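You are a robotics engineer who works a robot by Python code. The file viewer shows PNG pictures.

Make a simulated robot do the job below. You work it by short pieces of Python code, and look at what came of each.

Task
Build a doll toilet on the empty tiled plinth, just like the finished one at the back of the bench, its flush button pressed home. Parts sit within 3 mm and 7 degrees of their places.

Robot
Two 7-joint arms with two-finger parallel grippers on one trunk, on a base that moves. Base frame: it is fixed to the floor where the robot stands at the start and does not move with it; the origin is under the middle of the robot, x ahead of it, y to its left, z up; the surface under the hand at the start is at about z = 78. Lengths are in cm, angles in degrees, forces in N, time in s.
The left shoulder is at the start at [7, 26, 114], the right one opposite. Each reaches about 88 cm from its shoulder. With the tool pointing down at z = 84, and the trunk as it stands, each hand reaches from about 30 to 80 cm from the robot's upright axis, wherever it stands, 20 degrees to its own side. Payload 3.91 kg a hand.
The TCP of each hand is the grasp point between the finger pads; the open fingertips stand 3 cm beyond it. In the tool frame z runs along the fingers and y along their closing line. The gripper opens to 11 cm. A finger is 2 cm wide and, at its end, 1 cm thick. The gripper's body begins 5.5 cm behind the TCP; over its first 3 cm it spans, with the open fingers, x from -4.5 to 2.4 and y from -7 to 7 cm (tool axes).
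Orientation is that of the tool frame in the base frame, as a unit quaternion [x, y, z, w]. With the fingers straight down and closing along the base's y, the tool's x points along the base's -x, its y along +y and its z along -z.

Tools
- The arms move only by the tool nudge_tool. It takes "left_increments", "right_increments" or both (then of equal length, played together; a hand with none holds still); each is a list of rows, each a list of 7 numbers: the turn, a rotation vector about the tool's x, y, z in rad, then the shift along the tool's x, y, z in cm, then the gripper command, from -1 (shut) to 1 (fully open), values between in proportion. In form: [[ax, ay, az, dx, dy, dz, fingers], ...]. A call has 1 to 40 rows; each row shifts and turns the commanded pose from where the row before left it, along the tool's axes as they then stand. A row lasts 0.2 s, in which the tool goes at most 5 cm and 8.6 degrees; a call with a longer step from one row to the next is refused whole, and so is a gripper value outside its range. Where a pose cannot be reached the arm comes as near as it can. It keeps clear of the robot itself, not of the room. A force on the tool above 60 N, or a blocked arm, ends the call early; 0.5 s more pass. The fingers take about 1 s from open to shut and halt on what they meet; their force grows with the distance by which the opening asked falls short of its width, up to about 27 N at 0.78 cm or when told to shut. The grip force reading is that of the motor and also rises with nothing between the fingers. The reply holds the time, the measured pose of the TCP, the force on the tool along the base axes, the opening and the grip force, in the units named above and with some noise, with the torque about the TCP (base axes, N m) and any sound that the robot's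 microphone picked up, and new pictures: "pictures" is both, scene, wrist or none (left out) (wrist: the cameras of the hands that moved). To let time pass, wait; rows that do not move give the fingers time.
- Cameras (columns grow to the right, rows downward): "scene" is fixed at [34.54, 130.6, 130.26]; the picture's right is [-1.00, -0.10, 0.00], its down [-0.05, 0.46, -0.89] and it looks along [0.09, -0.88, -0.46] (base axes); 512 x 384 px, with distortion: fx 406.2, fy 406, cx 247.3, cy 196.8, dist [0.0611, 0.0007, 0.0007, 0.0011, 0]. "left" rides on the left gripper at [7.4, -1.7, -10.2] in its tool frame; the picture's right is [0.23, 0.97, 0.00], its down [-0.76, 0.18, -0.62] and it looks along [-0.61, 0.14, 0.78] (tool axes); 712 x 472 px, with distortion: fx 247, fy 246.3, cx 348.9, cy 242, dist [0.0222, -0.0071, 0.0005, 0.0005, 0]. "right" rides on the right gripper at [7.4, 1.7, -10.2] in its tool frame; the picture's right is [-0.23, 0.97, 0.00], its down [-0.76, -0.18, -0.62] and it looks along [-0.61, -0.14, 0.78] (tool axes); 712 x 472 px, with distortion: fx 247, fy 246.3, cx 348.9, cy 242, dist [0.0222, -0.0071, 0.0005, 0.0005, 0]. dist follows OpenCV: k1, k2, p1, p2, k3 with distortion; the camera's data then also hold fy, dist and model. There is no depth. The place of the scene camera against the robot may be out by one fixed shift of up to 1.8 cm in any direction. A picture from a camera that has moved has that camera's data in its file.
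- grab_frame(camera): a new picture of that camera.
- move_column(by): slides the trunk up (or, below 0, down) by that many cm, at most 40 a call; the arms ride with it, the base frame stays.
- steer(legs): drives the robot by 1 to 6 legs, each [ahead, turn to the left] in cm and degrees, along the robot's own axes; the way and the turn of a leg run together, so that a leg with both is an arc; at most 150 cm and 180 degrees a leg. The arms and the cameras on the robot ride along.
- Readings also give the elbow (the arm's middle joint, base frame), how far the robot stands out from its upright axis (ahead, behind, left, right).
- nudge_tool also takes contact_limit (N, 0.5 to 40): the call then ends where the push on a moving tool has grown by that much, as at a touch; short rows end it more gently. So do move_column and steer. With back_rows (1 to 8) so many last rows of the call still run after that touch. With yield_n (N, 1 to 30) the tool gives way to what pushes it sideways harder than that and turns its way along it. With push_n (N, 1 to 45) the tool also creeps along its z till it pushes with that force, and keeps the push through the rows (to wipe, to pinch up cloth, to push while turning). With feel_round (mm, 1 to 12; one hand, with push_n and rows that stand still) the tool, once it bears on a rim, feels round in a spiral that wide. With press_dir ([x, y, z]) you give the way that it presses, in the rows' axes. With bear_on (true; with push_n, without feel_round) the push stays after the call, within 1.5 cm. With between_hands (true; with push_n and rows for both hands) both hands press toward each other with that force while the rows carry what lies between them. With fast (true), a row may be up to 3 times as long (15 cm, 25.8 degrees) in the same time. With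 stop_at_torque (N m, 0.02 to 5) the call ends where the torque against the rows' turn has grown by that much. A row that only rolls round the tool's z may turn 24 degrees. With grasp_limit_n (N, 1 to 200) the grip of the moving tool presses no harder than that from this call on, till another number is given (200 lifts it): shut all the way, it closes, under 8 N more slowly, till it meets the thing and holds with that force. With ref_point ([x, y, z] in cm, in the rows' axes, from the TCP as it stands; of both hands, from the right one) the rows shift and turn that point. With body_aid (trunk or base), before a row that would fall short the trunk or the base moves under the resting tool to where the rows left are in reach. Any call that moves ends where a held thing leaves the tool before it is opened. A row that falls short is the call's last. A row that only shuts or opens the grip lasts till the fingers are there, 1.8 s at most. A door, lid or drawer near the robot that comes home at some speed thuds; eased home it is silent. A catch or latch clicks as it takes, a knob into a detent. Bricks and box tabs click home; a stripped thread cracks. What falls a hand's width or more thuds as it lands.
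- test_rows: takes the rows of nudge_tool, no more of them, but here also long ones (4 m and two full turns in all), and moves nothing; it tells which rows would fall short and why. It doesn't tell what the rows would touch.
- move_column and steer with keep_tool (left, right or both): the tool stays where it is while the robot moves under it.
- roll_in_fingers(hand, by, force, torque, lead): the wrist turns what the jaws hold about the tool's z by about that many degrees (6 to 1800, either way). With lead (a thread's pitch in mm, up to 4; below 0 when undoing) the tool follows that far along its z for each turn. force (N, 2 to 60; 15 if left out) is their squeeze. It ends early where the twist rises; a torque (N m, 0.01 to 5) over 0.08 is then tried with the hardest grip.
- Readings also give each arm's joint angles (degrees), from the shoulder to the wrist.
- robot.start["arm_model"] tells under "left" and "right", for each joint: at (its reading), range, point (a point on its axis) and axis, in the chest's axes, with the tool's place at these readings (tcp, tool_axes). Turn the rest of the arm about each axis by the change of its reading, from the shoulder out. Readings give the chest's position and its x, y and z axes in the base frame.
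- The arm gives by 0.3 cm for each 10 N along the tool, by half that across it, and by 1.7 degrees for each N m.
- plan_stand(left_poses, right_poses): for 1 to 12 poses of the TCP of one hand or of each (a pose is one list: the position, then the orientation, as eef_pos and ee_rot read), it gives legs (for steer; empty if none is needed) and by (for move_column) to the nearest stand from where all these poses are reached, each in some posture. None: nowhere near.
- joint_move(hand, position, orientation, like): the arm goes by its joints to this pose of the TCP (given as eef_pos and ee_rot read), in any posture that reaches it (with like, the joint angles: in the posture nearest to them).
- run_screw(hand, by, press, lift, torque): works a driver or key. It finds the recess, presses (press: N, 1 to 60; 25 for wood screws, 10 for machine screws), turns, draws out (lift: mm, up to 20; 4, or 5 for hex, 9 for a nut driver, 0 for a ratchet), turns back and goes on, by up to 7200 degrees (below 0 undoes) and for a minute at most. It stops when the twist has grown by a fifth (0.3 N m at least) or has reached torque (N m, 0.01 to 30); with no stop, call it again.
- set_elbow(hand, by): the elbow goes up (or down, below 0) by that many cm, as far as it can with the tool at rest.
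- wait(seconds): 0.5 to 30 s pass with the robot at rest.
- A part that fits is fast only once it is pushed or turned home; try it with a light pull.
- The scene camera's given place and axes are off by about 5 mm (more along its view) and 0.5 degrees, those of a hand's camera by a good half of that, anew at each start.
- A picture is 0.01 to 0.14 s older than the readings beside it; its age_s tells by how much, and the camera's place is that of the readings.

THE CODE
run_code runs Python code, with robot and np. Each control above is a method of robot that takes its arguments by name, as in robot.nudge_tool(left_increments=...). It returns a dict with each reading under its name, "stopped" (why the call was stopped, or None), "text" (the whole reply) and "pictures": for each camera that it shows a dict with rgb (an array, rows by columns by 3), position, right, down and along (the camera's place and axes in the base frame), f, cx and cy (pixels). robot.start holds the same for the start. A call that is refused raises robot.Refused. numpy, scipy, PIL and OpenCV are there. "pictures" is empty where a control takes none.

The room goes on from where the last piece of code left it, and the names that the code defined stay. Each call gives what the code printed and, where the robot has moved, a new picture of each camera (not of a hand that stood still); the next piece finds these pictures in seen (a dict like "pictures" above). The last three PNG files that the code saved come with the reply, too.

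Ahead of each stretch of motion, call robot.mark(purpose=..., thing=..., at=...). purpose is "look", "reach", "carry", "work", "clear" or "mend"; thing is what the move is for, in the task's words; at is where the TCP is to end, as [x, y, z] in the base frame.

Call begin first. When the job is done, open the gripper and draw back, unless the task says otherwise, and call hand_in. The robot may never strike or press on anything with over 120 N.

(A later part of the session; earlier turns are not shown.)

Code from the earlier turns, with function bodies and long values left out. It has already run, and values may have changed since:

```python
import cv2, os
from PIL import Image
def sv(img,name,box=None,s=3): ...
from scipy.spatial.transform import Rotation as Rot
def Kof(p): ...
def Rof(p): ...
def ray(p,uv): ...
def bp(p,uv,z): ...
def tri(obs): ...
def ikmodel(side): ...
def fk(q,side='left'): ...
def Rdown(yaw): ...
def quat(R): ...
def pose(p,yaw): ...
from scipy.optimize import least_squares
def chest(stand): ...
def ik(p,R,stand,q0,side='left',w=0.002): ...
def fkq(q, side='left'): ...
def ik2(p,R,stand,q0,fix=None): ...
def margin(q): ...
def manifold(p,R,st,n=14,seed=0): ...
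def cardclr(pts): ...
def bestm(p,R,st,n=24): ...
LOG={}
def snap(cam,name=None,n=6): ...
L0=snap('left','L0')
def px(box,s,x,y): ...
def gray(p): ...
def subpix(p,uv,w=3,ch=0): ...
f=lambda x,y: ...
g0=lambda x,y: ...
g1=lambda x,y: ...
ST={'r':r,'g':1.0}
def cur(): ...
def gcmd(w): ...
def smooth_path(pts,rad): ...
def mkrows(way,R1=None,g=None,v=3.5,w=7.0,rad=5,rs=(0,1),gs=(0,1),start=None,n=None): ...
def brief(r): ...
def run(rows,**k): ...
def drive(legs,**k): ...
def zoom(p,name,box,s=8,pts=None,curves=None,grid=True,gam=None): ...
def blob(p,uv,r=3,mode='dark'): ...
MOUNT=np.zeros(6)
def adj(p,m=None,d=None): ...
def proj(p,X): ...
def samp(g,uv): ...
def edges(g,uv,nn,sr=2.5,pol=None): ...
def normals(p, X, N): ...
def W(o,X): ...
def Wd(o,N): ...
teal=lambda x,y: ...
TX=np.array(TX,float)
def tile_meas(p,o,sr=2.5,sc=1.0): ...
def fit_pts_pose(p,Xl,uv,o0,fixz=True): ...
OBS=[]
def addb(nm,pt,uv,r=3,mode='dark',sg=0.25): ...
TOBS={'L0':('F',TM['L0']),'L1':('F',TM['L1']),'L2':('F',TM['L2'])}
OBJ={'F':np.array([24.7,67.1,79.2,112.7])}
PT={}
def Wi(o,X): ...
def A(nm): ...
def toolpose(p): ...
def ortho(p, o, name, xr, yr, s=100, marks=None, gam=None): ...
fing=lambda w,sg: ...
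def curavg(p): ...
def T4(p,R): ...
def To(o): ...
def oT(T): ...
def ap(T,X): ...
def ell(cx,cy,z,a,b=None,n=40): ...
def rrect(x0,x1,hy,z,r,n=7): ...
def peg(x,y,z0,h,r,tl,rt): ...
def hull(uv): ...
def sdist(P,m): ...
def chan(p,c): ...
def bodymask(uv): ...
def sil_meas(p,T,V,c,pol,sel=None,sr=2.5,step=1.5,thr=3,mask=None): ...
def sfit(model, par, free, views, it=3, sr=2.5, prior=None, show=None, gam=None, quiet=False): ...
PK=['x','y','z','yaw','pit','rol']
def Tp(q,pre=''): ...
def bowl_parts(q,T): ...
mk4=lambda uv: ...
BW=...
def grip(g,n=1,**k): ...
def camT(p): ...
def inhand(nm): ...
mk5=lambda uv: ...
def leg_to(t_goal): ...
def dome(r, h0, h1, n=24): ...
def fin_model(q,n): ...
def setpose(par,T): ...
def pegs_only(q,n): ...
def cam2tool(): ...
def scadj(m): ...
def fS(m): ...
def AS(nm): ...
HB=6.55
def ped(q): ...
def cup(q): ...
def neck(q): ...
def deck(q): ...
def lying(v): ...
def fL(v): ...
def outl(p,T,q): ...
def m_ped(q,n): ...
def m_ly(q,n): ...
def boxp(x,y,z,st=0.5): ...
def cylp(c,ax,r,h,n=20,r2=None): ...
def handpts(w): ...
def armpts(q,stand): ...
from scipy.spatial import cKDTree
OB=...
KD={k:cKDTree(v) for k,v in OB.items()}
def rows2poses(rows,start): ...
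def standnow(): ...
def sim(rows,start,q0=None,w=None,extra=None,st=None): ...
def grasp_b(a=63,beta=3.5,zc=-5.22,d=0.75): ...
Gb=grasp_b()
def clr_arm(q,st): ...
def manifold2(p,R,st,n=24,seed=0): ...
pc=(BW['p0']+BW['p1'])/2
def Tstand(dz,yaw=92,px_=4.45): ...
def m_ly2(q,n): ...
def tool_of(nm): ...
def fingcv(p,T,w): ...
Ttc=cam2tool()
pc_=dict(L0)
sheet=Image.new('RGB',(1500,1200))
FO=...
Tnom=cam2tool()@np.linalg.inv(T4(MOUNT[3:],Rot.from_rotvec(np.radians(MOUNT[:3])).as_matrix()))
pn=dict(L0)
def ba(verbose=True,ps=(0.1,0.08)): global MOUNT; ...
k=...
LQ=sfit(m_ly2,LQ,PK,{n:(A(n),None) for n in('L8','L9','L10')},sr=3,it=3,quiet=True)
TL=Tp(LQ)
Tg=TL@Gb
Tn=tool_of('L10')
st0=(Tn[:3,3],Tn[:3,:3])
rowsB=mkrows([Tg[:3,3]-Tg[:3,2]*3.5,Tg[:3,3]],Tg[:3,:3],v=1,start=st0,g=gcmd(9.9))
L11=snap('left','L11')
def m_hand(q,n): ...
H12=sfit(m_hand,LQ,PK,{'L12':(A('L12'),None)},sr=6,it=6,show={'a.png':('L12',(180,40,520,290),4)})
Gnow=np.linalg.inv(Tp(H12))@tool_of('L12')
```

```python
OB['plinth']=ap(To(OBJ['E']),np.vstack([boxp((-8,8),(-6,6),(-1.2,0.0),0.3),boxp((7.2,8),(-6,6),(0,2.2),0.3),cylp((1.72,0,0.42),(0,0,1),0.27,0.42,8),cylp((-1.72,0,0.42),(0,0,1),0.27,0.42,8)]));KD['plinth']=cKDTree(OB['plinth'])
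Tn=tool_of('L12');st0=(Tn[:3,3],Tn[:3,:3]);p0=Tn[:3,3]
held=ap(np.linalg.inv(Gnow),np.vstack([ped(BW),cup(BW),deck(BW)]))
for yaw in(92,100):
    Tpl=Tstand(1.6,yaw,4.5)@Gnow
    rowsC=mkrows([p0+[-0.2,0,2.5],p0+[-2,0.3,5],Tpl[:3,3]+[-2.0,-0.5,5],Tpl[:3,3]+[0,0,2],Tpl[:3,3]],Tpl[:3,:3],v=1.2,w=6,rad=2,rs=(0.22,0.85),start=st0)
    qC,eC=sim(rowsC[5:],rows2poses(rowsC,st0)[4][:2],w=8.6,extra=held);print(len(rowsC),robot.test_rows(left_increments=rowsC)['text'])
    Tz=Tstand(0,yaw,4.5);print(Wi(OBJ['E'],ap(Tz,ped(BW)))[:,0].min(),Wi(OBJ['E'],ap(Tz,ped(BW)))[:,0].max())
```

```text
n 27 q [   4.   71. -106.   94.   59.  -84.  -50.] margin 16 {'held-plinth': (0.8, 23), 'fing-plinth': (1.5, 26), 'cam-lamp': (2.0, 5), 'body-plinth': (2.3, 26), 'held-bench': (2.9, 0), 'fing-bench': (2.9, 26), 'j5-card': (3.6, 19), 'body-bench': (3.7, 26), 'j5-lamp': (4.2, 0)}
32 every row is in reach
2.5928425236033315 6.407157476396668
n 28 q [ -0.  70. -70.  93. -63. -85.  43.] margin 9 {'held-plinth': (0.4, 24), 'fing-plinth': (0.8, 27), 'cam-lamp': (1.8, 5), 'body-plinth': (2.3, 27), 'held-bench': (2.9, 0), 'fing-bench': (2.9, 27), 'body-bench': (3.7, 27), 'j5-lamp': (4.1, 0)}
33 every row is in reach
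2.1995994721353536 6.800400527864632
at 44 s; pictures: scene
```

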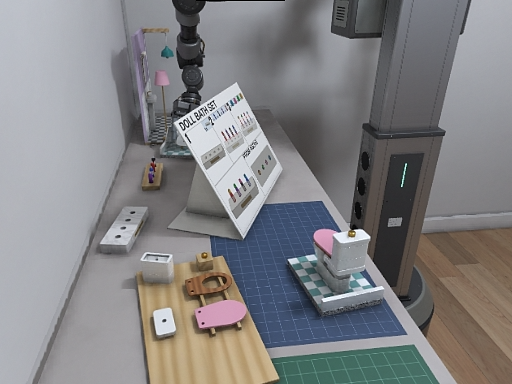

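```python
def qpath(rows,start,q0=None):
    q=np.array(ST['r']['left_joint angles'] if q0 is None else q0,float);st=standnow();out=[]
    for p,R,ww in rows2poses(rows,start):
        q,e,pts=ik2(p,R,st,q);out.append(np.r_[q,pts[1]])
    return np.array(out)
for yaw in(94,96):
    Tpl=Tstand(1.6,yaw,4.4)@Gnow
    rowsC=mkrows([p0+[-0.3,0,2.3],p0+[-2.6,0.3,4.6],Tpl[:3,3]+[-2.2,-0.5,5.5],Tpl[:3,3]+[0,0,2.5],Tpl[:3,3]],Tpl[:3,:3],v=1.2,w=6,rad=2,rs=(0.22,0.78),start=st0)
    qC,eC=sim(rowsC[5:],rows2poses(rowsC,st0)[4][:2],w=8.6,extra=held);print(qpath(rowsC,st0)[6::2].round(0))
```

```text
n 31 q [   3.   73. -101.   96.   44.  -85.  -39.] margin 22 {'held-plinth': (0.8, 30), 'fing-plinth': (1.4, 30), 'body-plinth': (2.3, 30), 'cam-lamp': (2.4, 6), 'held-bench': (2.7, 0), 'fing-bench': (2.9, 30), 'body-bench': (3.7, 30), 'j5-lamp': (4.1, 0)}
[[  16.   87.  -74.   95.  -61.  -13.  -61.   66.   -2.  130.]
 [  16.   88.  -74.   97.  -62.  -13.  -60.   66.   -1.  130.]
 [  14.   91.  -75.  103.  -56.  -18.  -53.   66.   -1.  132.]
 [  12.   95.  -78.  110.  -47.  -27.  -43.   66.    0.  134.]
 [  11.   96.  -81.  114.  -38.  -36.  -35.   66.    0.  135.]
 [   9.   96.  -84.  115.  -29.  -46.  -30.   66.    0.  135.]
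 [   7.   94.  -87.  115.  -19.  -56.  -26.   66.    0.  134.]
 [   5.   91.  -90.  114.   -8.  -66.  -23.   66.    0.  132.]
 [   3.   87.  -93.  112.    8.  -75.  -26.   65.    0.  129.]
 [  12.   80. -111.  106.   40.  -83.  -39.   65.   -1.  125.]
 [  17.   75. -120.  102.   50.  -88.  -39.   64.   -2.  122.]
 [  11.   75. -112.  100.   48.  -87.  -39.   64.   -1.  121.]
 [   7.   74. -107.   98.   46.  -86.  -39.   64.   -1.  121.]
 [   5.   74. -104.   97.   45.  -86.  -39.   63.   -0.  120.]
 [   3.   73. -102.   97.   44.  -86.  -39.   63.   -0.  120.]]
n 32 q [  1.  76. -87.  99.  -5. -86.  -1.] margin 22 {'held-plinth': (0.7, 31), 'fing-plinth': (1.2, 31), 'cam-lamp': (2.3, 6), 'body-plinth': (2.3, 31), 'held-bench': (2.7, 0), 'fing-bench': (2.9, 31), 'body-bench': (3.7, 31), 'j5-lamp': (4.1, 0)}
[[ 16.  87. -74.  94. -61. -13. -61.  66.  -2. 129.]
 [ 16.  88. -74.  96. -62. -13. -60.  66.  -1. 130.]
 [ 15.  91. -75. 101. -57. -16. -54.  66.  -1. 132.]
 [ 13.  94. -77. 109. -49. -25. -44.  66.  -0. 134.]
 [ 11.  96. -80. 114. -41. -35. -36.  66.   0. 135.]
 [ 10.  96. -83. 115. -33. -44. -29.  66.   0. 135.]
 [  8.  94. -86. 115. -25. -54. -24.  66.   0. 134.]
 [  7.  92. -88. 114. -18. -63. -19.  66.   0. 132.]
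 [  5.  88. -90. 112. -11. -72. -14.  66.   0. 130.]
 [  3.  84. -89. 109.  -7. -81.  -8.  65.   0. 127.]
 [ -2.  80. -83. 105.  -4. -89.  -3.  64.   0. 124.]
 [ -1.  78. -84. 103.  -5. -88.  -2.  64.   0. 123.]
 [ -0.  78. -85. 101.  -5. -87.  -2.  64.   0. 123.]
 [  0.  77. -86. 100.  -5. -87.  -2.  64.  -0. 122.]
 [  1.  76. -87.  99.  -5. -86.  -1.  64.  -0. 122.]
 [  1.  76. -87.  99.  -5. -86.  -1.  64.  -0. 121.]]
at 44 s; pictures: none, as the robot has not moved
```

```python
SY=95.7
Tpl=Tstand(1.6,SY,4.4)@Gnow
rowsC=mkrows([p0+[-0.3,0,2.3],p0+[-2.6,0.3,4.6],Tpl[:3,3]+[-2.2,-0.5,5.2],Tpl[:3,3]+[0,0,2.2],Tpl[:3,3]],Tpl[:3,:3],v=1.2,w=6,rad=2,rs=(0.22,0.8),start=st0)
qC,eC=sim(rowsC[5:],rows2poses(rowsC,st0)[4][:2],w=8.6,extra=held)
t=robot.test_rows(left_increments=rowsC)['text'];print(t)
if t.startswith('every'):
    robot.mark(purpose='mend',thing='fallen toilet bowl',at=[float(v) for v in Tpl[:3,3]-[0,0,1.6]])
    run(rowsC)
    L13=snap('left','L13');print(toolpose(L13)[0],Tpl[:3,3])
    H13=sfit(m_hand,setpose(BW,tool_of('L13')@np.linalg.inv(Gnow)),PK,{'L13':(A('L13'),None)},sr=5,it=5,show={'a.png':('L13',(150,20,560,290),3.5)},quiet=True)
    print('bowl in plinth',oT(np.linalg.inv(To(OBJ['E']))@Tp(H13)@To([pc,0,-HB,0])))
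```

```text
n 30 q [  2.  76. -90.  99.   4. -86.  -8.] margin 22 {'held-plinth': (0.7, 25), 'fing-plinth': (1.2, 29), 'cam-lamp': (2.3, 5), 'body-plinth': (2.3, 29), 'held-bench': (2.8, 0), 'fing-bench': (2.9, 29), 'body-bench': (3.7, 29), 'j5-lamp': (4.2, 0)}
every row is in reach
t 51.0 p [71.83 -0.44 83.04] yaw,tilt [-157.28  -60.58   22.13] F [0.3, 0.3, -1.5] M [0.0, 0.04, 0.01] w 8.6 ff 26.7 q [3.2, 75.8, -90.7, 98.7, 0.6, -85.9, -5.7] elb [63.78, -0.21, 121.4] base [2.03, -7.3, -76.6] chest z 133.84 stopped None
   | left joints allow a turn about the tool's z of: [260.0, -360.0]
[71.86 -0.39 83.2 ] [71.72 -0.19 83.25]
{'x': '73.585(0.003)', 'y': '1.767(0.002)', 'z': '87.460(0.003)', 'yaw': '97.866(0.037)', 'pit': '-0.375(0.035)', 'rol': '0.480(0.024)'}
bowl in plinth [ 4.52 -0.21  1.53 95.18 -0.37  0.48]
at 51 s; pictures: scene, left, a.png
```

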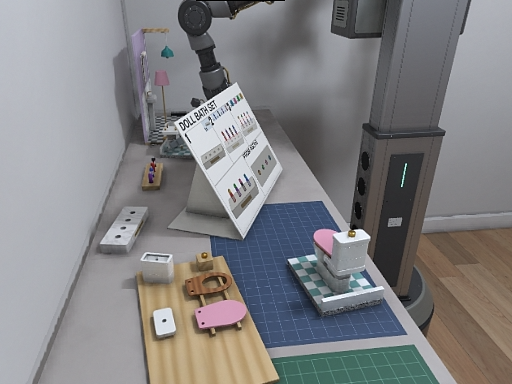

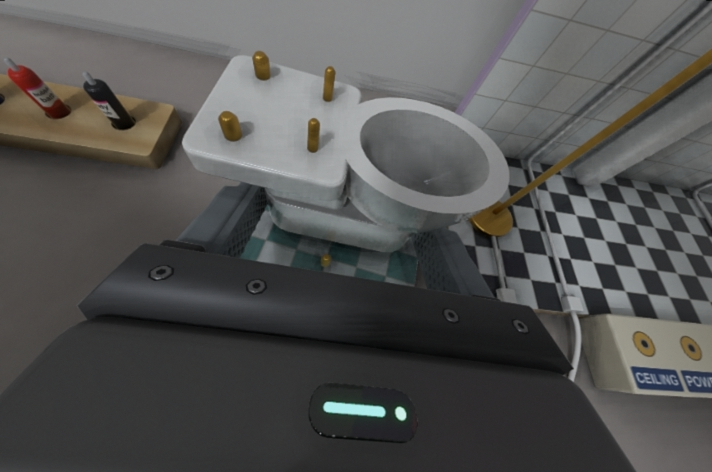

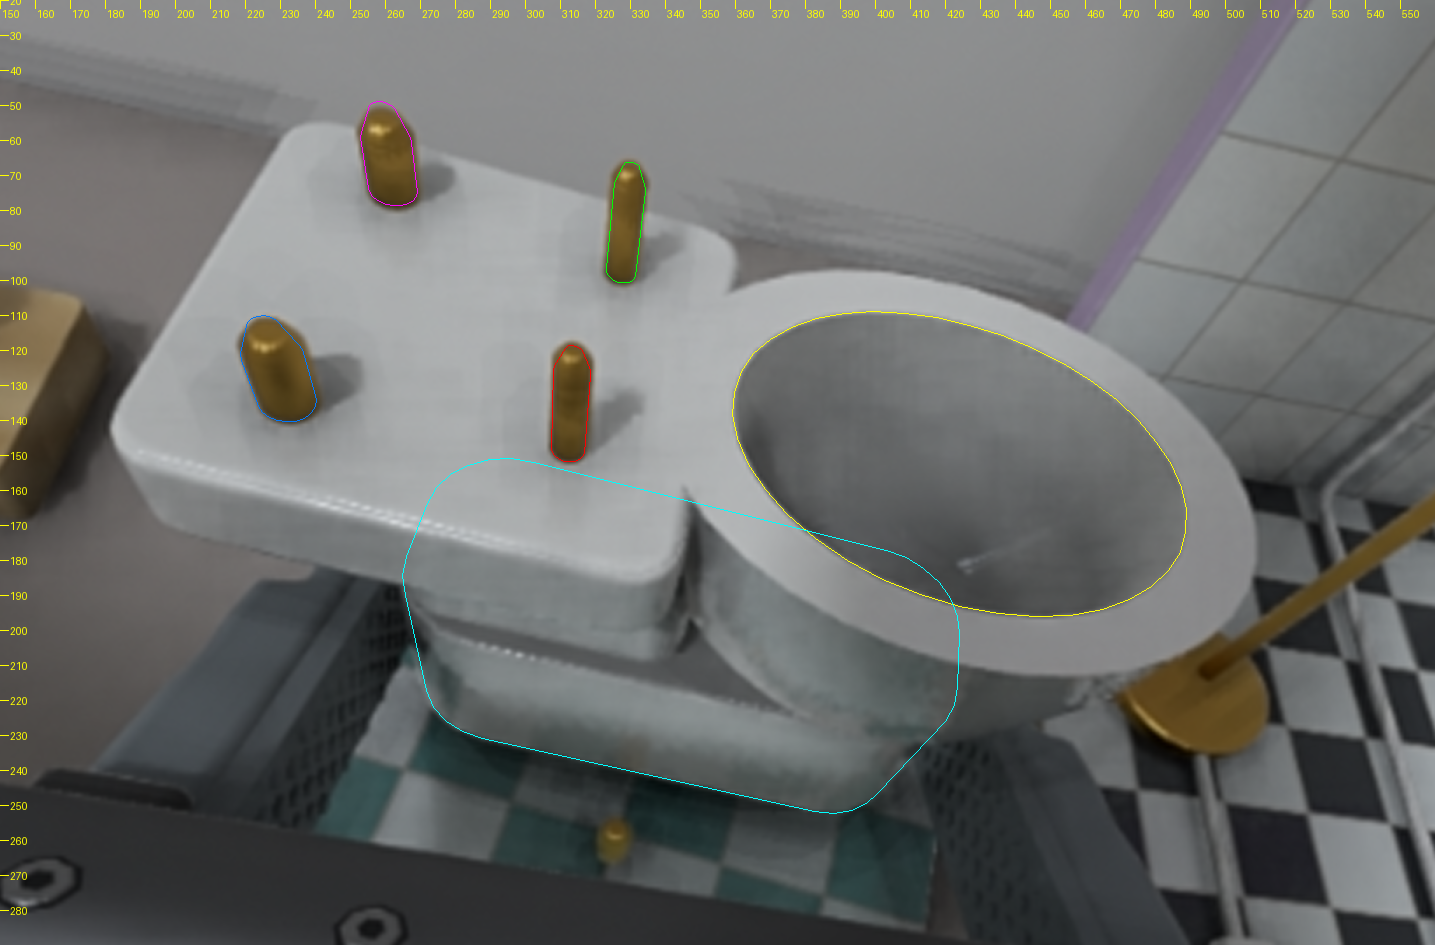

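```python
def shift_rows(d,steps,g=None):
    p,R=cur();d=np.array(d,float);u=d/np.linalg.norm(d)
    return [[0,0,0,*map(float,R.T@u*s_),ST['g'] if g is None else g] for s_ in steps]
run(shift_rows([0,0,-1],[0.4,0.4,0.3,0.2,0.15,0.1,0.1,0.1,0.1]),contact_limit=3)
L14=snap('left','L14');print(toolpose(L14)[0])
H14=sfit(m_hand,setpose(BW,tool_of('L14')@np.linalg.inv(Gnow)),PK,{'L14':(A('L14'),None)},sr=5,it=5,show={'a.png':('L14',(150,20,560,290),3.5)},quiet=True)
print('bowl in plinth',oT(np.linalg.inv(To(OBJ['E']))@Tp(H14)@To([pc,0,-HB,0])))
```

```text
t 52.9 p [71.78 -0.37 81.86] yaw,tilt [-157.28  -60.58   22.13] F [-0.4, -0.7, -2.5] M [0.02, 0.03, 0.0] w 8.6 ff 26.6 q [3.2, 73.9, -90.8, 95.8, 0.6, -84.9, -5.6] elb [63.63, -0.67, 120.4] base [2.03, -7.3, -76.6] chest z 133.83 stopped stopped in row 7 (left hand): the force on the tool changed by as much as was asked; the commanded pose now lies on the row's line, as far along as the tool got
   | left joints allow a turn about the tool's z of: [260.0, -360.0]
   | stopped in row 7 (left hand): the force on the tool changed by as much as was asked; the commanded pose now lies on the row's line, as far along as the tool got
[71.83 -0.34 81.78]
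{'x': '73.550(0.003)', 'y': '1.826(0.002)', 'z': '86.031(0.003)', 'yaw': '97.799(0.038)', 'pit': '-0.171(0.037)', 'rol': '0.361(0.025)'}
bowl in plinth [ 4.5  -0.18  0.1  95.11 -0.17  0.36]
at 53 s; pictures: scene, left, a.png
```

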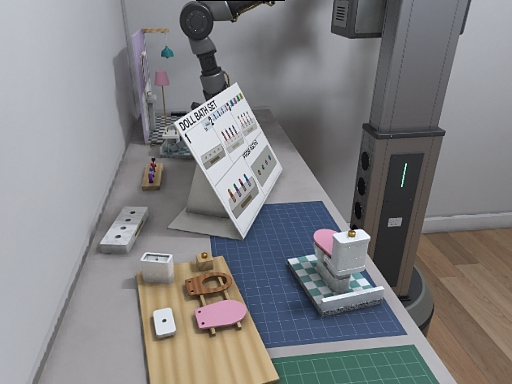

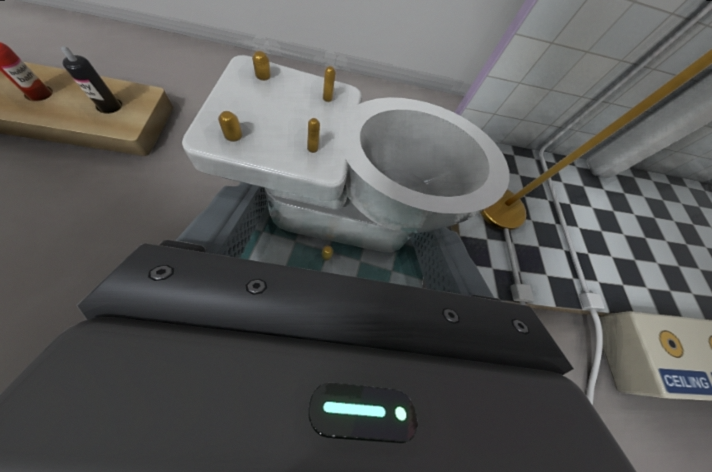

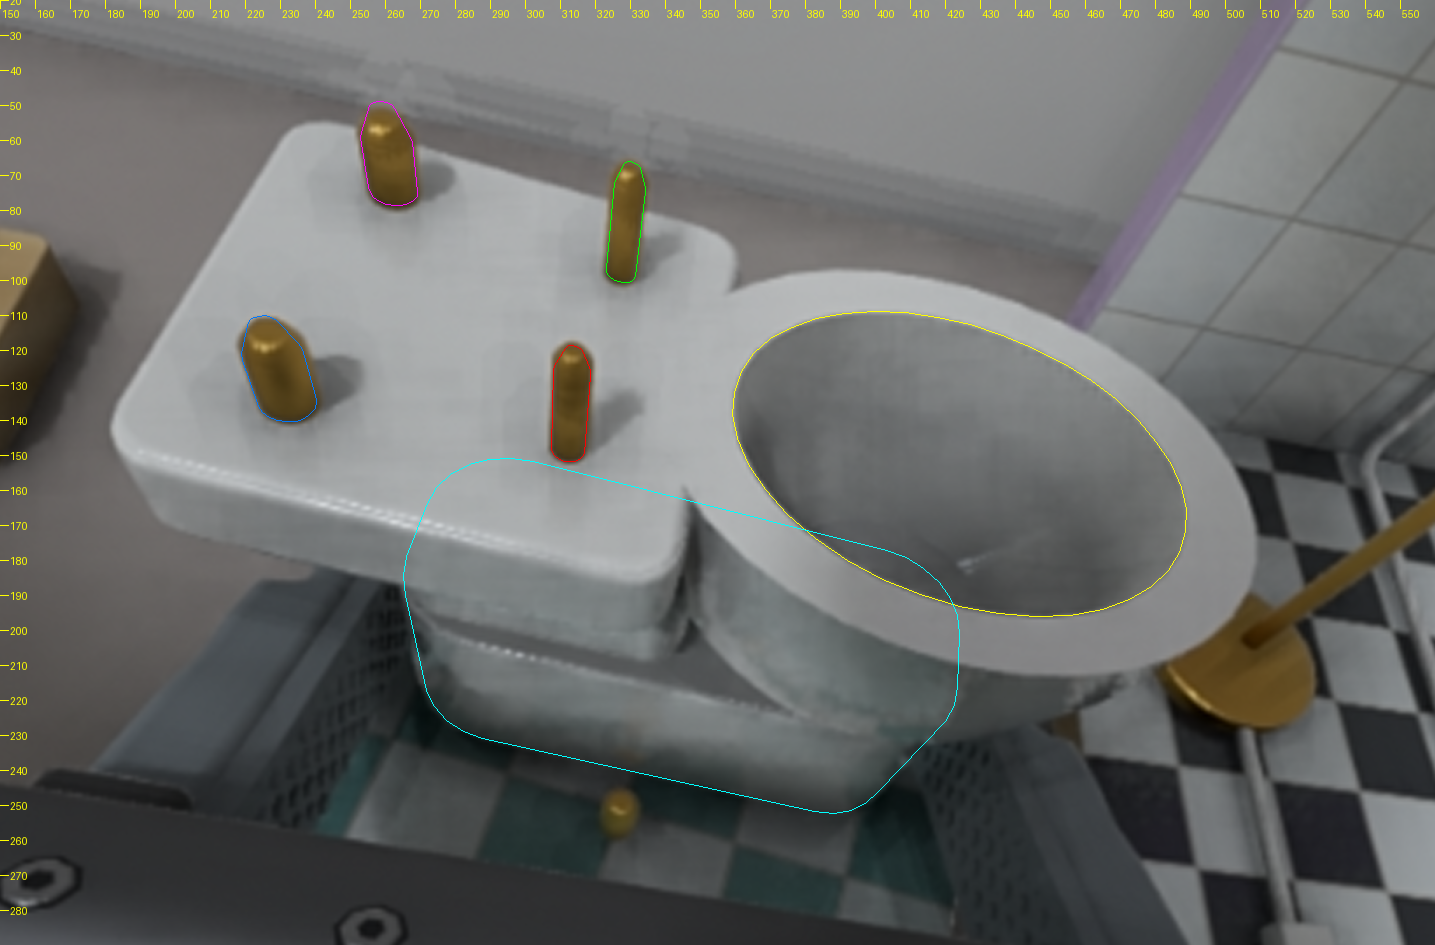

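```python
run([[0,0,0,0,0,0,gcmd(w)] for w in(8.3,8.7,9.3,10.0)])
L15=snap('left','L15')
H15=sfit(m_hand,H14,PK,{'L15':(A('L15'),None)},sr=5,it=5,show={'a.png':('L15',(150,20,560,290),3)},quiet=True)
print('bowl in plinth',oT(np.linalg.inv(To(OBJ['E']))@Tp(H15)@To([pc,0,-HB,0])))
Tb=To([H15['x'],H15['y'],OBJ['E'][2]+HB,H15['yaw']])
def bowlcloud():
    zs=np.linspace(0,1,8)
    return np.vstack([boxp((BW['p0'],BW['p1']),(-1.8,1.8),(-HB,-3.8),0.3),boxp((-1.4,4.24),(-2.8,2.8),(-1.1,0),0.3),cup(BW),boxp((-1.6,2.3),(-1.5,1.5),(-3.8,-1.1),0.3)]+[a[1] for a in bowl_parts(BW,None)[:4]])
OB['bowl']=ap(Tb,bowlcloud());KD['bowl']=cKDTree(OB['bowl'])
Gtop=T4([0.0,0,0.45],Rdown(180))
Tr=Tb@Gtop;Tn=tool_of('L15');st0=(Tn[:3,3],Tn[:3,:3]);p0=Tn[:3,3];back=-Tn[:3,2]
rowsE=mkrows([p0+back*6.5,p0+back*6.5+[0,0.5,7.5],Tr[:3,3]+[-1,0,9],Tr[:3,3]+[0,0,6.5]],Tr[:3,:3],g=gcmd(8),v=2,w=7,rad=2.5,rs=(0.25,0.95),gs=(0.5,1),start=st0)
qE,eE=sim(rowsE[4:],rows2poses(rowsE,st0)[3][:2]);print(qpath(rowsE,st0)[::3].round(0));print(robot.test_rows(left_increments=rowsE)['text'])
```

```text
t 54.4 p [71.85 -0.31 81.76] yaw,tilt [-156.21  -60.84   22.86] F [-0.5, 0.5, 1.6] M [-0.1, 0.01, 0.0] w 9.96 ff 0.1 q [2.3, 73.6, -89.7, 95.6, 0.6, -85.4, -5.6] elb [63.46, -0.28, 119.95] base [2.03, -7.3, -76.5] chest z 133.84 stopped None
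   | left joints allow a turn about the tool's z of: [260.0, -360.0]
{'x': '73.383(0.003)', 'y': '1.776(0.002)', 'z': '86.061(0.003)', 'yaw': '97.958(0.037)', 'pit': '0.026(0.036)', 'rol': '-0.287(0.025)'}
bowl in plinth [ 4.41 -0.23  0.14 95.27  0.03 -0.29]
n 23 q [ -38.   46.   36.   80.  107. -149. -138.] margin -35 {'fing-bowl': (0.5, 0), 'fing-plinth': (1.3, 0), 'body-plinth': (2.1, 0), 'fore-card': (2.4, 9), 'fing-bench': (2.6, 0), 'upper-card': (3.3, 22), 'body-bench': (3.5, 0)}
[[   2.   74.  -90.   96.    1.  -86.   -6.   63.   -0.  120.]
 [   3.   74.  -90.  100.    1.  -89.   -6.   63.   -0.  120.]
 [   3.   74.  -90.  105.    1.  -94.   -5.   64.   -0.  121.]
 [ -21.   77.  -66.  113.   34.  -92.  -31.   63.    3.  123.]
 [ -49.   61.  -22.  117.   85.  -92.  -90.   58.   12.  119.]
 [ -50.   52.    3.  118.  101. -106. -116.   54.   14.  117.]
 [ -49.   49.   21.  108.  108. -126. -127.   53.   15.  116.]
 [ -46.   47.   33.   94.  108. -144. -132.   53.   14.  115.]
 [ -40.   46.   37.   82.  107. -150. -136.   53.   12.  113.]]
left hand would fall short: row 21, 22, 23, 24 (row 21: joint 6 at its end (1 is at the shoulder); short by 0.5 cm and 3.0 degrees; another posture of the arm reaches the last pose; with body_aid the robot looks for a place from which the rows are in reach)
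at 54 s; pictures: scene, left, a.png
```

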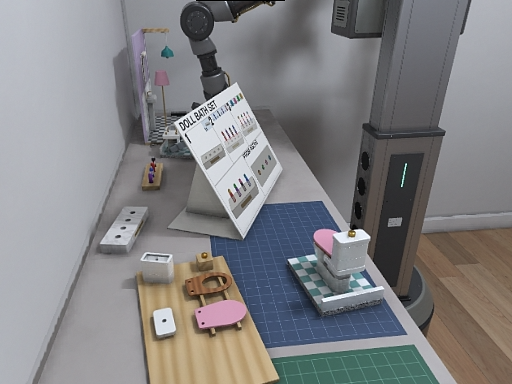

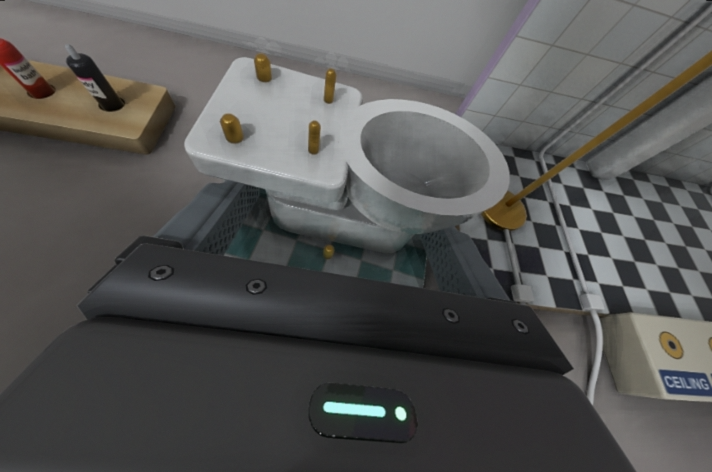

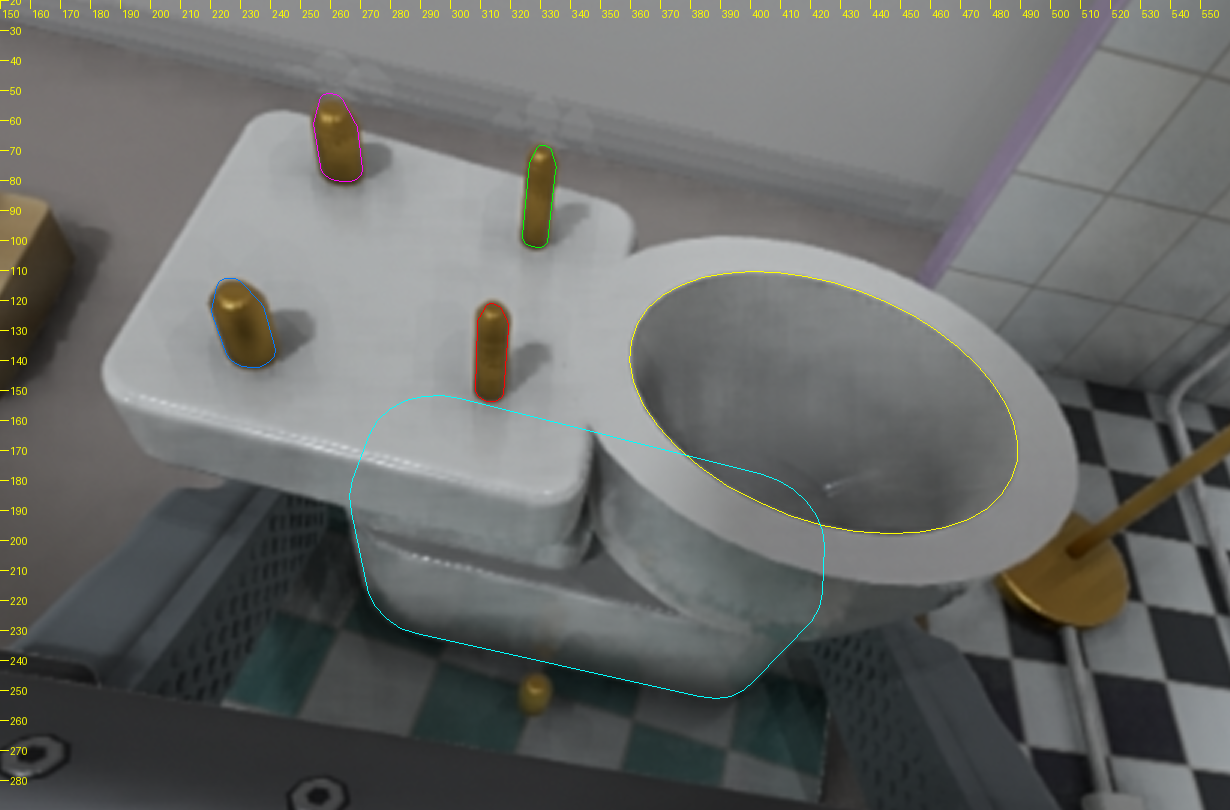

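```python
def mkrows2(way,Rf,g=None,v=2.0,w=7.0,rad=2.5,gs=(0,1),start=None):
    # Rf(s): orientation along the path, s in 0..1 ; steps limited by v (cm) and w (deg)
    p0,R0=start;P,d=smooth_path([p0]+list(way),rad);g0=ST['g'];g1=g0 if g is None else g
    ss=np.linspace(0,1,400);Rs=[Rf(s) for s in ss]
    da=np.array([np.degrees(Rot.from_matrix(a.T@b).magnitude()) for a,b in zip(Rs[:-1],Rs[1:])])
    c=np.r_[0,np.cumsum(np.hypot(np.diff(ss)*d[-1]/v,da/w))];N=int(np.ceil(c[-1]*1.2))
    u=(np.arange(N)+0.5)/N;sp=np.minimum(1,np.minimum(u,1-u)/0.2*0.75+0.25);cs=np.r_[0,np.cumsum(sp)/sp.sum()]*c[-1];s=np.interp(cs,c,ss)
    rows=[];pp,Rp=p0,R0
    for k in range(1,N+1):
        p=np.array([np.interp(s[k]*d[-1],d,P[:,j]) for j in range(3)]);R=Rf(s[k]);gg=g0+(g1-g0)*np.clip((s[k]-gs[0])/(gs[1]-gs[0]),0,1)
        rows.append([*map(float,Rot.from_matrix(Rp.T@R).as_rotvec()),*map(float,Rp.T@(p-pp)),float(gg)]);pp,Rp=p,R
    return rows
sm=lambda s,a,b:(lambda u:u*u*(3-2*u))(np.clip((s-a)/(b-a),0,1))
R0_=Tn[:3,:3];sw=np.cross(R0_[:,2],[0,0,-1.]);sw=sw/np.linalg.norm(sw)*np.arccos(-R0_[2,2]);Rv=Rot.from_rotvec(sw).as_matrix()@R0_
dy=Rot.from_matrix(Tr[:3,:3]@Rv.T).as_rotvec();print(np.degrees(dy))
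Rf=lambda s:Rot.from_rotvec(dy*sm(s,0.5,1)).as_matrix()@Rot.from_rotvec(sw*sm(s,0.12,0.72)).as_matrix()@R0_
rowsE=mkrows2([p0+back*6.3+[0,0,0.2],p0+back*6.5+[0,0.5,8],Tr[:3,3]+[-1,0,8],Tr[:3,3]+[0,0,6.5]],Rf,g=gcmd(8),v=1.8,w=7.5,gs=(0.6,1),start=st0)
qE,eE=sim(rowsE,st0);print(qpath(rowsE,st0)[::3].round(0));print(robot.test_rows(left_increments=rowsE)['text'])
for i,(p,R,ww) in enumerate(rows2poses(rowsE,st0)): print(i,round(KD['bowl'].query(handpts(ww)['fing']@R.T+p)[0].min(),1),end='; ')
```

```text
[ 0.   -0.   87.81]
n 29 q [-18. 107. -79.  96.   8.  10.  89.] margin 24 {'fing-plinth': (0.3, 0), 'fing-bowl': (0.4, 0), 'body-plinth': (1.2, 0), 'fing-bench': (1.7, 0), 'body-bench': (2.5, 0), 'body-bowl': (3.3, 0)}
[[  2.  74. -90.  97.   1. -86.  -6.  63.  -0. 120.]
 [  2.  75. -90. 103.   1. -91.  -6.  64.  -0. 121.]
 [-20.  83. -64. 114.  -5. -79.  -5.  65.   2. 126.]
 [-28.  96. -60. 119.  -4. -53.   2.  66.  -1. 134.]
 [-30. 107. -66. 117.   5. -24.   5.  66.  -4. 140.]
 [-28. 110. -71. 112.   9.  -6.  22.  66.  -5. 142.]
 [-25. 110. -74. 108.  10.   1.  41.  65.  -5. 143.]
 [-23. 110. -77. 105.  10.   4.  61.  65.  -4. 143.]
 [-20. 110. -79. 102.   9.   7.  79.  65.  -3. 143.]
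 [-18. 108. -79.  97.   8.  10.  89.  65.  -3. 142.]]
every row is in reach
0 0.4; 1 0.4; 2 0.4; 3 0.6; 4 1.1; 5 1.4; 6 1.8; 7 2.2; 8 2.4; 9 2.6; 10 3.0; 11 3.4; 12 3.8; 13 3.9; 14 3.9; 15 4.0; 16 4.1; 17 4.3; 18 4.5; 19 4.7; 20 4.5; 21 4.1; 22 3.9; 23 3.9; 24 4.0; 25 4.1; 26 4.1; 27 3.9; 28 3.7;
at 54 s; pictures: scene
```

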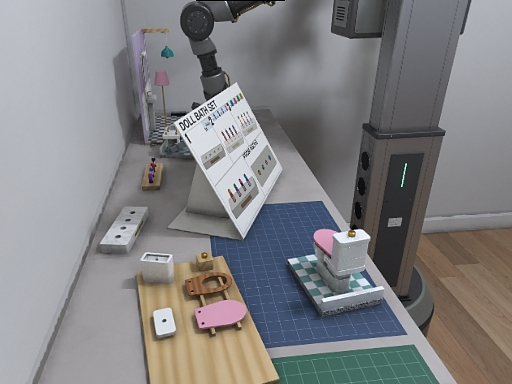

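```python
robot.mark(purpose='mend',thing='toilet bowl (regrip from above)',at=[float(v) for v in Tr[:3,3]])
run(rowsE)
L16=snap('left','L16');print(toolpose(L16)[0])
tm=tile_meas(adj(L16),OBJ['E'],sr=4);print(len(tm[0]))
zoom(L16,'a.png',(220,60,480,290),5,pts=tm[1],curves=outl(A('L16'),Tb,BW))
```

```text
t 60.8 p [73.43  1.76 92.93] yaw,tilt [-81.97   0.09   0.08] F [0.2, 0.0, 0.7] M [0.04, -0.01, -0.03] w 7.99 ff 0.1 q [-15.6, 107.3, -80.2, 96.3, 6.4, 10.4, 88.6] elb [65.54, -1.89, 141.52] base [2.03, -7.3, -76.6] chest z 133.67 stopped None
   | left joints allow a turn about the tool's z of: [270.0, -90.0]
[73.45  1.81 92.85]
125
at 61 s; pictures: scene, left, a.png
```

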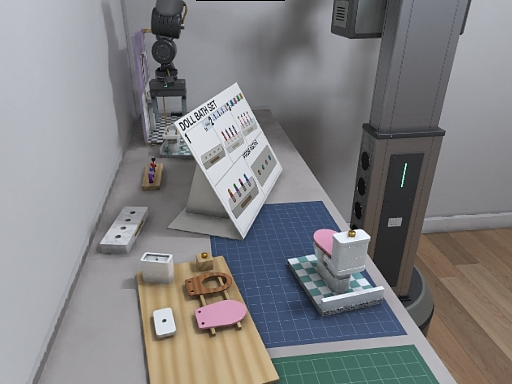

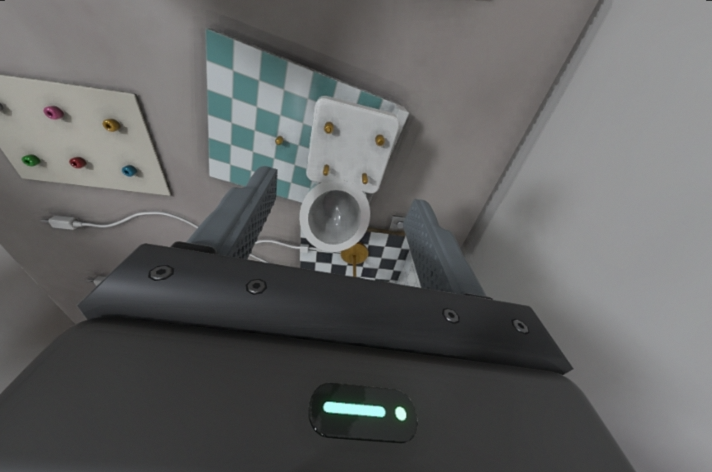

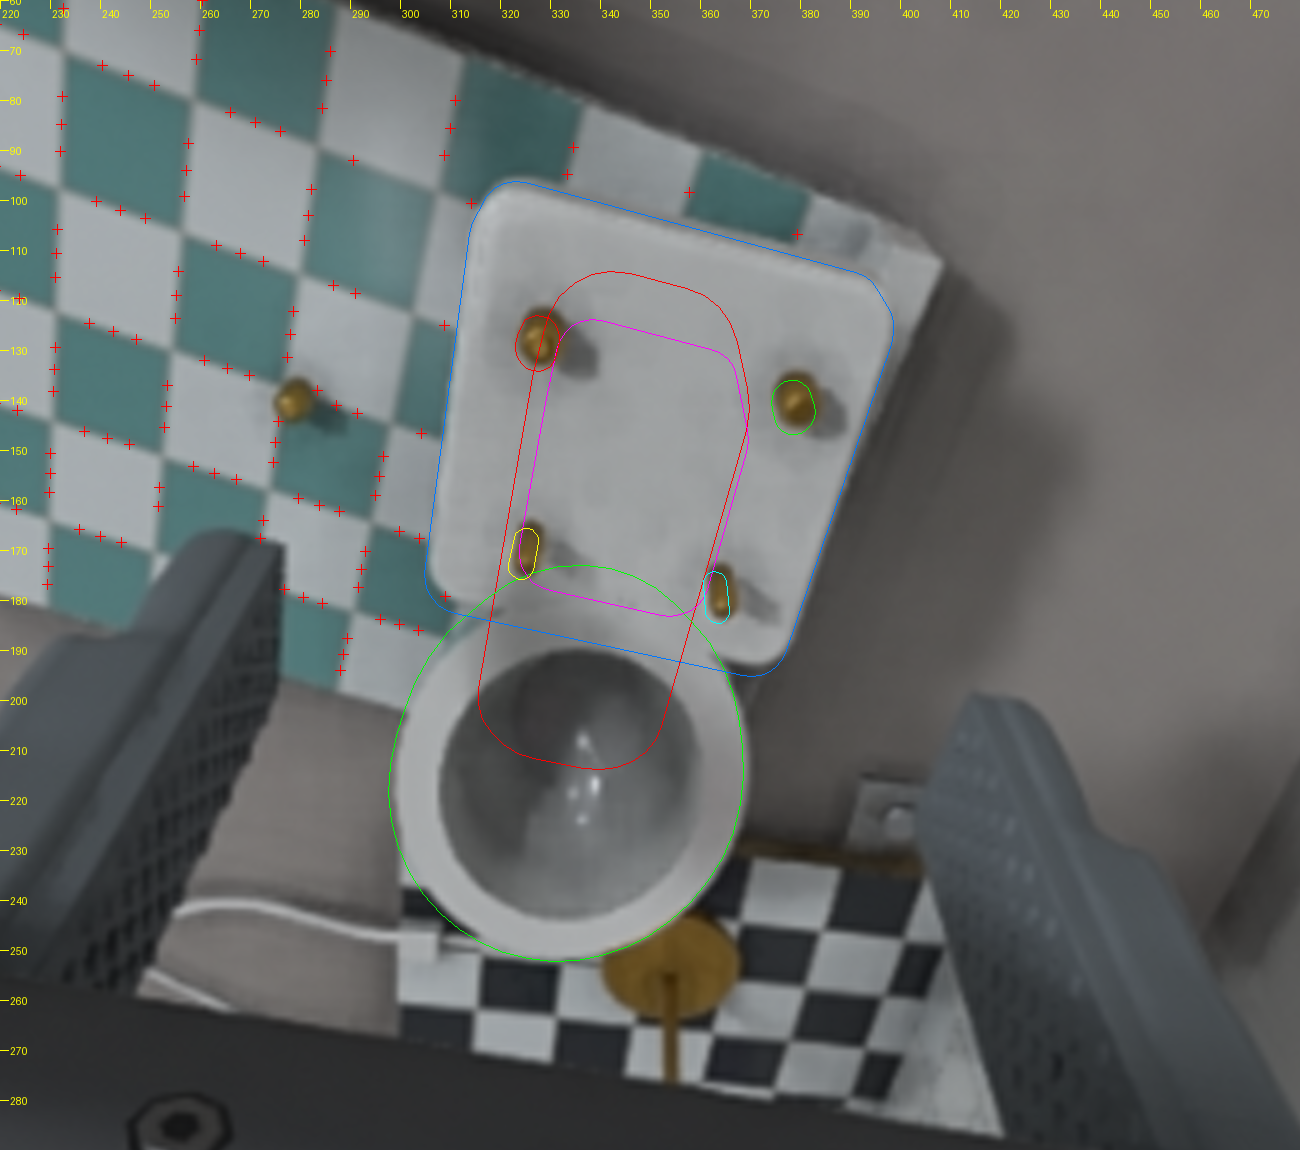

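```python
def add_tiles(nm,sr=4,full=True):
    p=LOG[nm];tm=tile_meas(A(nm),OBJ['E'],sr=sr)
    for it in range(2):
        ix,mm,nn=tm
        s=least_squares(lambda d:np.r_[((proj(adj(p,None,d),W(OBJ['E'],TX[ix]))-mm)*nn).sum(1)/0.3,d[:3]/0.1,d[3:]/0.09],p.get('D',np.zeros(6)),loss='cauchy',f_scale=1.5);p['D']=s.x
        if it==0: tm=tile_meas(A(nm),OBJ['E'],sr=1.8)
    e=s.fun[:len(ix)]*0.3;ok=np.abs(e)<0.6;TOBS[nm]=('E',(ix[ok],mm[ok],nn[ok]));print(nm,'tiles',ok.sum(),'of',len(ok),'rms',e[ok].std().round(2),'D',p['D'])
    if full: ba(False)
add_tiles('L16');print(MOUNT,OBJ['E'])
def m_top(q,n): return bowl_parts(q,Tp(q))[:5]
B16=sfit(m_top,setpose(BW,Tb),PK[:4],{'L16':(A('L16'),None)},sr=3.5,it=4)
print('in plinth',oT(np.linalg.inv(To(OBJ['E']))@Tp(B16)))
Tr=Tp(B16)@Gtop;Tn=tool_of('L16');st0=(Tn[:3,3],Tn[:3,:3])
rows=mkrows([Tr[:3,3]+[0,0,3.5],Tr[:3,3]],Tr[:3,:3],g=gcmd(7),v=1.8,start=st0)
run(rows)
run([[0,0,0,0,0,0,gcmd(w)] for w in(6.0,5.3)]+[[0,0,0,0,0,0,-1.0]])
L17=snap('left','L17');add_tiles('L17')
B17=sfit(m_top,B16,PK[:4],{'L17':(A('L17'),None)},sr=4,it=4,show={'a.png':('L17',(220,90,480,310),5)})
print('in plinth',oT(np.linalg.inv(To(OBJ['E']))@Tp(B17)))
```

```text
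L16 tiles 123 of 123 rms 0.12 D [-0.01 -0.03  0.05 -0.04  0.02  0.05]
[-0.35 -0.01 -0.14  0.26  0.31 -0.01] [69.26  0.03 79.37  2.71]
   L16 0 18 med -0.21 sd 0.14
   L16 1 18 med -0.17 sd 0.22
   L16 2 22 med -0.33 sd 0.20
   L16 3 21 med -0.22 sd 0.13
   L16 4 108 med 0.08 sd 0.20
{'x': '73.401(0.004)', 'y': '1.840(0.008)', 'z': '85.909(0.015)', 'yaw': '98.127(0.055)'}
in plinth [ 4.23  1.61  6.54 95.42  0.    0.  ]
t 62.8 p [73.46  1.78 86.35] yaw,tilt [-82.13  -0.21   0.42] F [-1.0, 0.4, -0.6] M [0.01, 0.01, 0.0] w 7.03 ff 0.1 q [-15.2, 97.6, -76.2, 88.5, 1.1, 8.6, 86.5] elb [65.77, -0.77, 135.33] base [2.03, -7.3, -76.6] chest z 133.67 stopped None
   | left joints allow a turn about the tool's z of: [270.0, -80.0]
t 64.0 p [73.54  1.65 86.43] yaw,tilt [-81.97   0.11   0.4 ] F [-1.6, 0.9, 1.2] M [0.02, -0.01, -0.01] w 5.6 ff 26.6 q [-15.2, 97.6, -76.2, 88.3, 1.0, 9.0, 86.5] elb [65.77, -0.77, 135.33] base [2.03, -7.3, -76.6] chest z 133.67 stopped None
   | left joints allow a turn about the tool's z of: [270.0, -80.0]
L17 tiles 117 of 119 rms 0.18 D [ 0.02  0.02  0.01 -0.03  0.01  0.01]
   L17 0 29 med 0.08 sd 0.20
   L17 1 29 med 0.07 sd 0.27
   L17 2 32 med 0.11 sd 0.23
   L17 3 31 med 0.21 sd 0.18
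   L17 4 48 med 0.05 sd 0.56
{'x': '73.531(0.003)', 'y': '1.829(0.006)', 'z': '85.913(0.011)', 'yaw': '97.650(0.054)'}
in plinth [ 4.35  1.59  6.54 94.94  0.    0.  ]
at 64 s; pictures: scene, left, a.png
```

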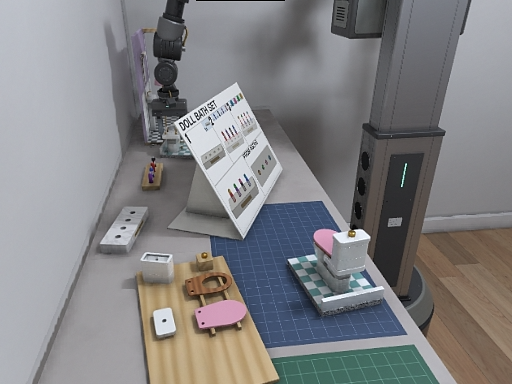

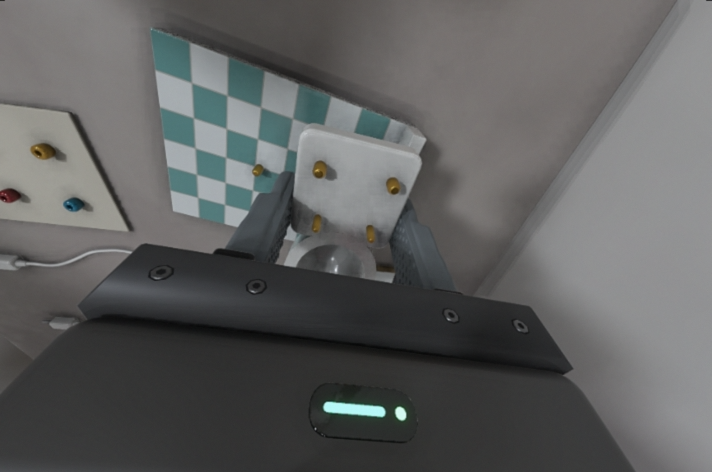

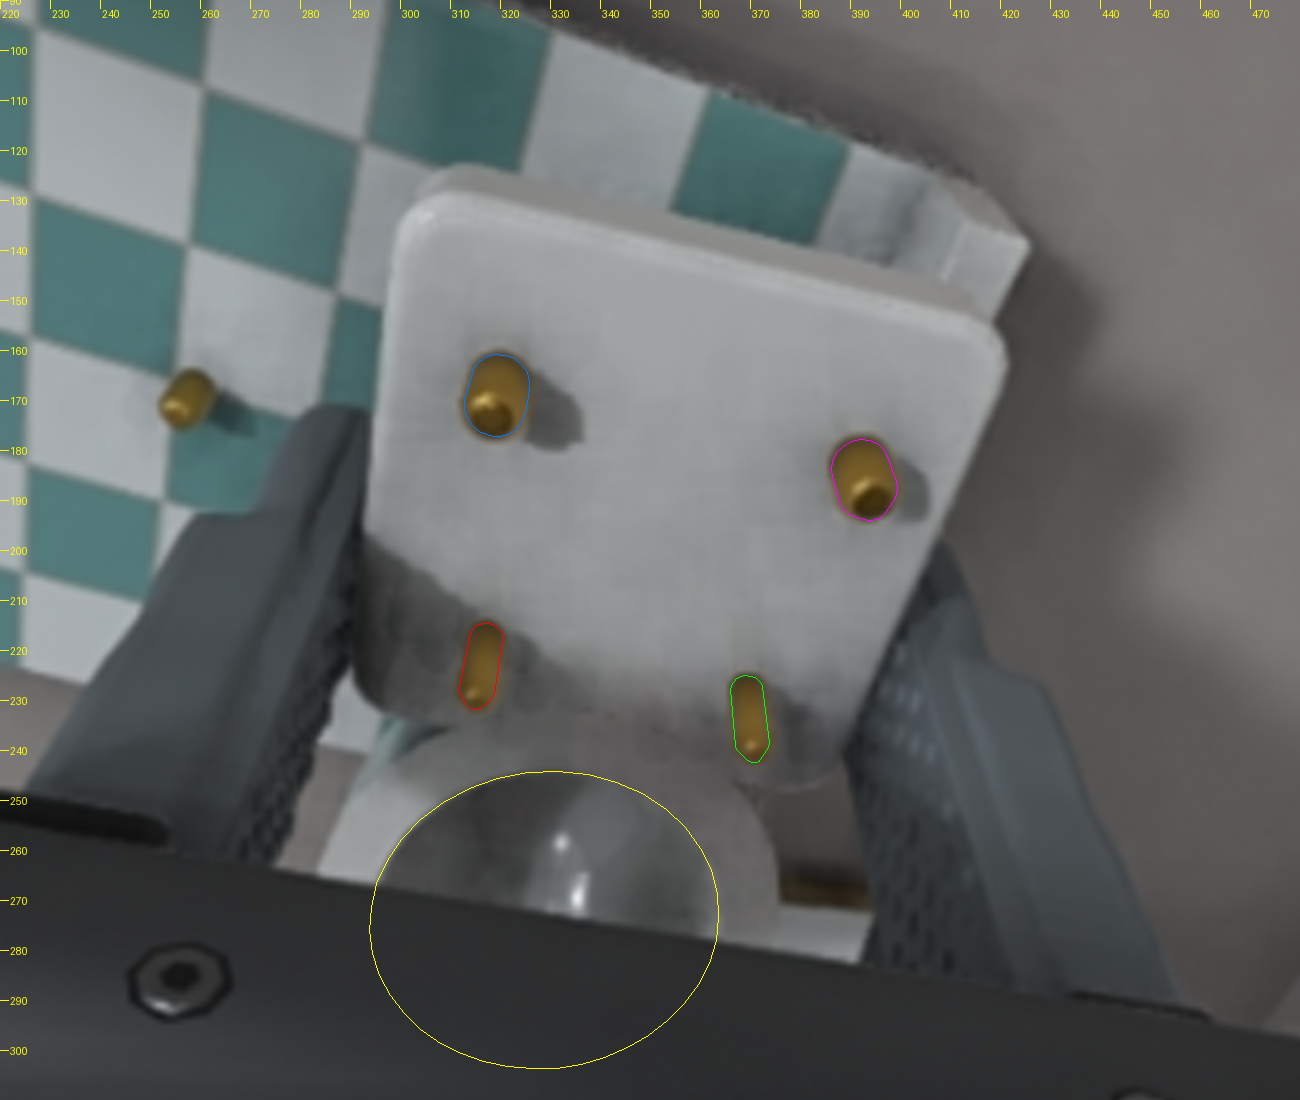

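```python
Tt_b=np.linalg.inv(tool_of('L17'))@Tp(B17)
Tgoal=To(OBJ['E'])@To([2.01,0,HB+1.4,0])@np.linalg.inv(Tt_b)
Tn=tool_of('L17');st0=(Tn[:3,3],Tn[:3,:3]);p0=Tn[:3,3];g=Tgoal[:3,3]
rv=Rot.from_matrix(Tn[:3,:3].T@Tgoal[:3,:3]).as_rotvec()
Rf=lambda s:Tn[:3,:3]@Rot.from_rotvec(rv*sm(s,0.25,0.95)).as_matrix()
rows=mkrows2([p0+[0,0,2.3],g+[0,0,0.9],g],Rf,v=1.0,w=7,rad=0.8,start=st0)
OB.pop('bowl');KD.pop('bowl')
sim(rows[4:],rows2poses(rows,st0)[3][:2],w=5.6,extra=ap(Tt_b,bowlcloud()))
t=robot.test_rows(left_increments=rows)['text'];print(t)
robot.mark(purpose='carry',thing='toilet bowl',at=[float(v) for v in g-[0,0,1.4]])
run(rows)
L18=snap('left','L18');add_tiles('L18')
B18=sfit(m_top,setpose(BW,tool_of('L18')@Tt_b),PK[:4],{'L18':(A('L18'),None)},sr=3,it=4,show={'a.png':('L18',(220,60,500,310),4.5)},quiet=True)
print('in plinth',oT(np.linalg.inv(To(OBJ['E']))@Tp(B18)),oT(np.linalg.inv(To(OBJ['E']))@tool_of('L18')@Tt_b))
```

```text
n 16 q [-26. 101. -68.  96.   5.   4.  -6.] margin 40 {'held-plinth': (0.6, 15), 'held-bench': (2.8, 15), 'fing-plinth': (4.0, 0)}
every row is in reach
t 68.4 p [71.39  0.02 87.79] yaw,tilt [-176.79   -0.58   -0.21] F [-0.2, -0.6, -2.4] M [0.0, -0.04, 0.0] w 5.6 ff 26.5 q [-27.4, 101.6, -67.2, 96.1, 5.3, 3.7, -5.4] elb [65.86, -2.9, 137.44] base [2.03, -7.3, -76.6] chest z 133.63 stopped None
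   | left joints allow a turn about the tool's z of: [170.0, -180.0]
L18 tiles 24 of 24 rms 0.13 D [ 0.02  0.06 -0.06  0.06 -0.06 -0.04]
{'x': '71.220(0.006)', 'y': '0.181(0.003)', 'z': '87.207(0.011)', 'yaw': '2.966(0.050)'}
in plinth [ 1.98  0.04  7.83  0.28 -0.07 -0.23] [ 1.98  0.05  7.84  0.15 -0.07 -0.23]
at 68 s; pictures: scene, left, a.png
```

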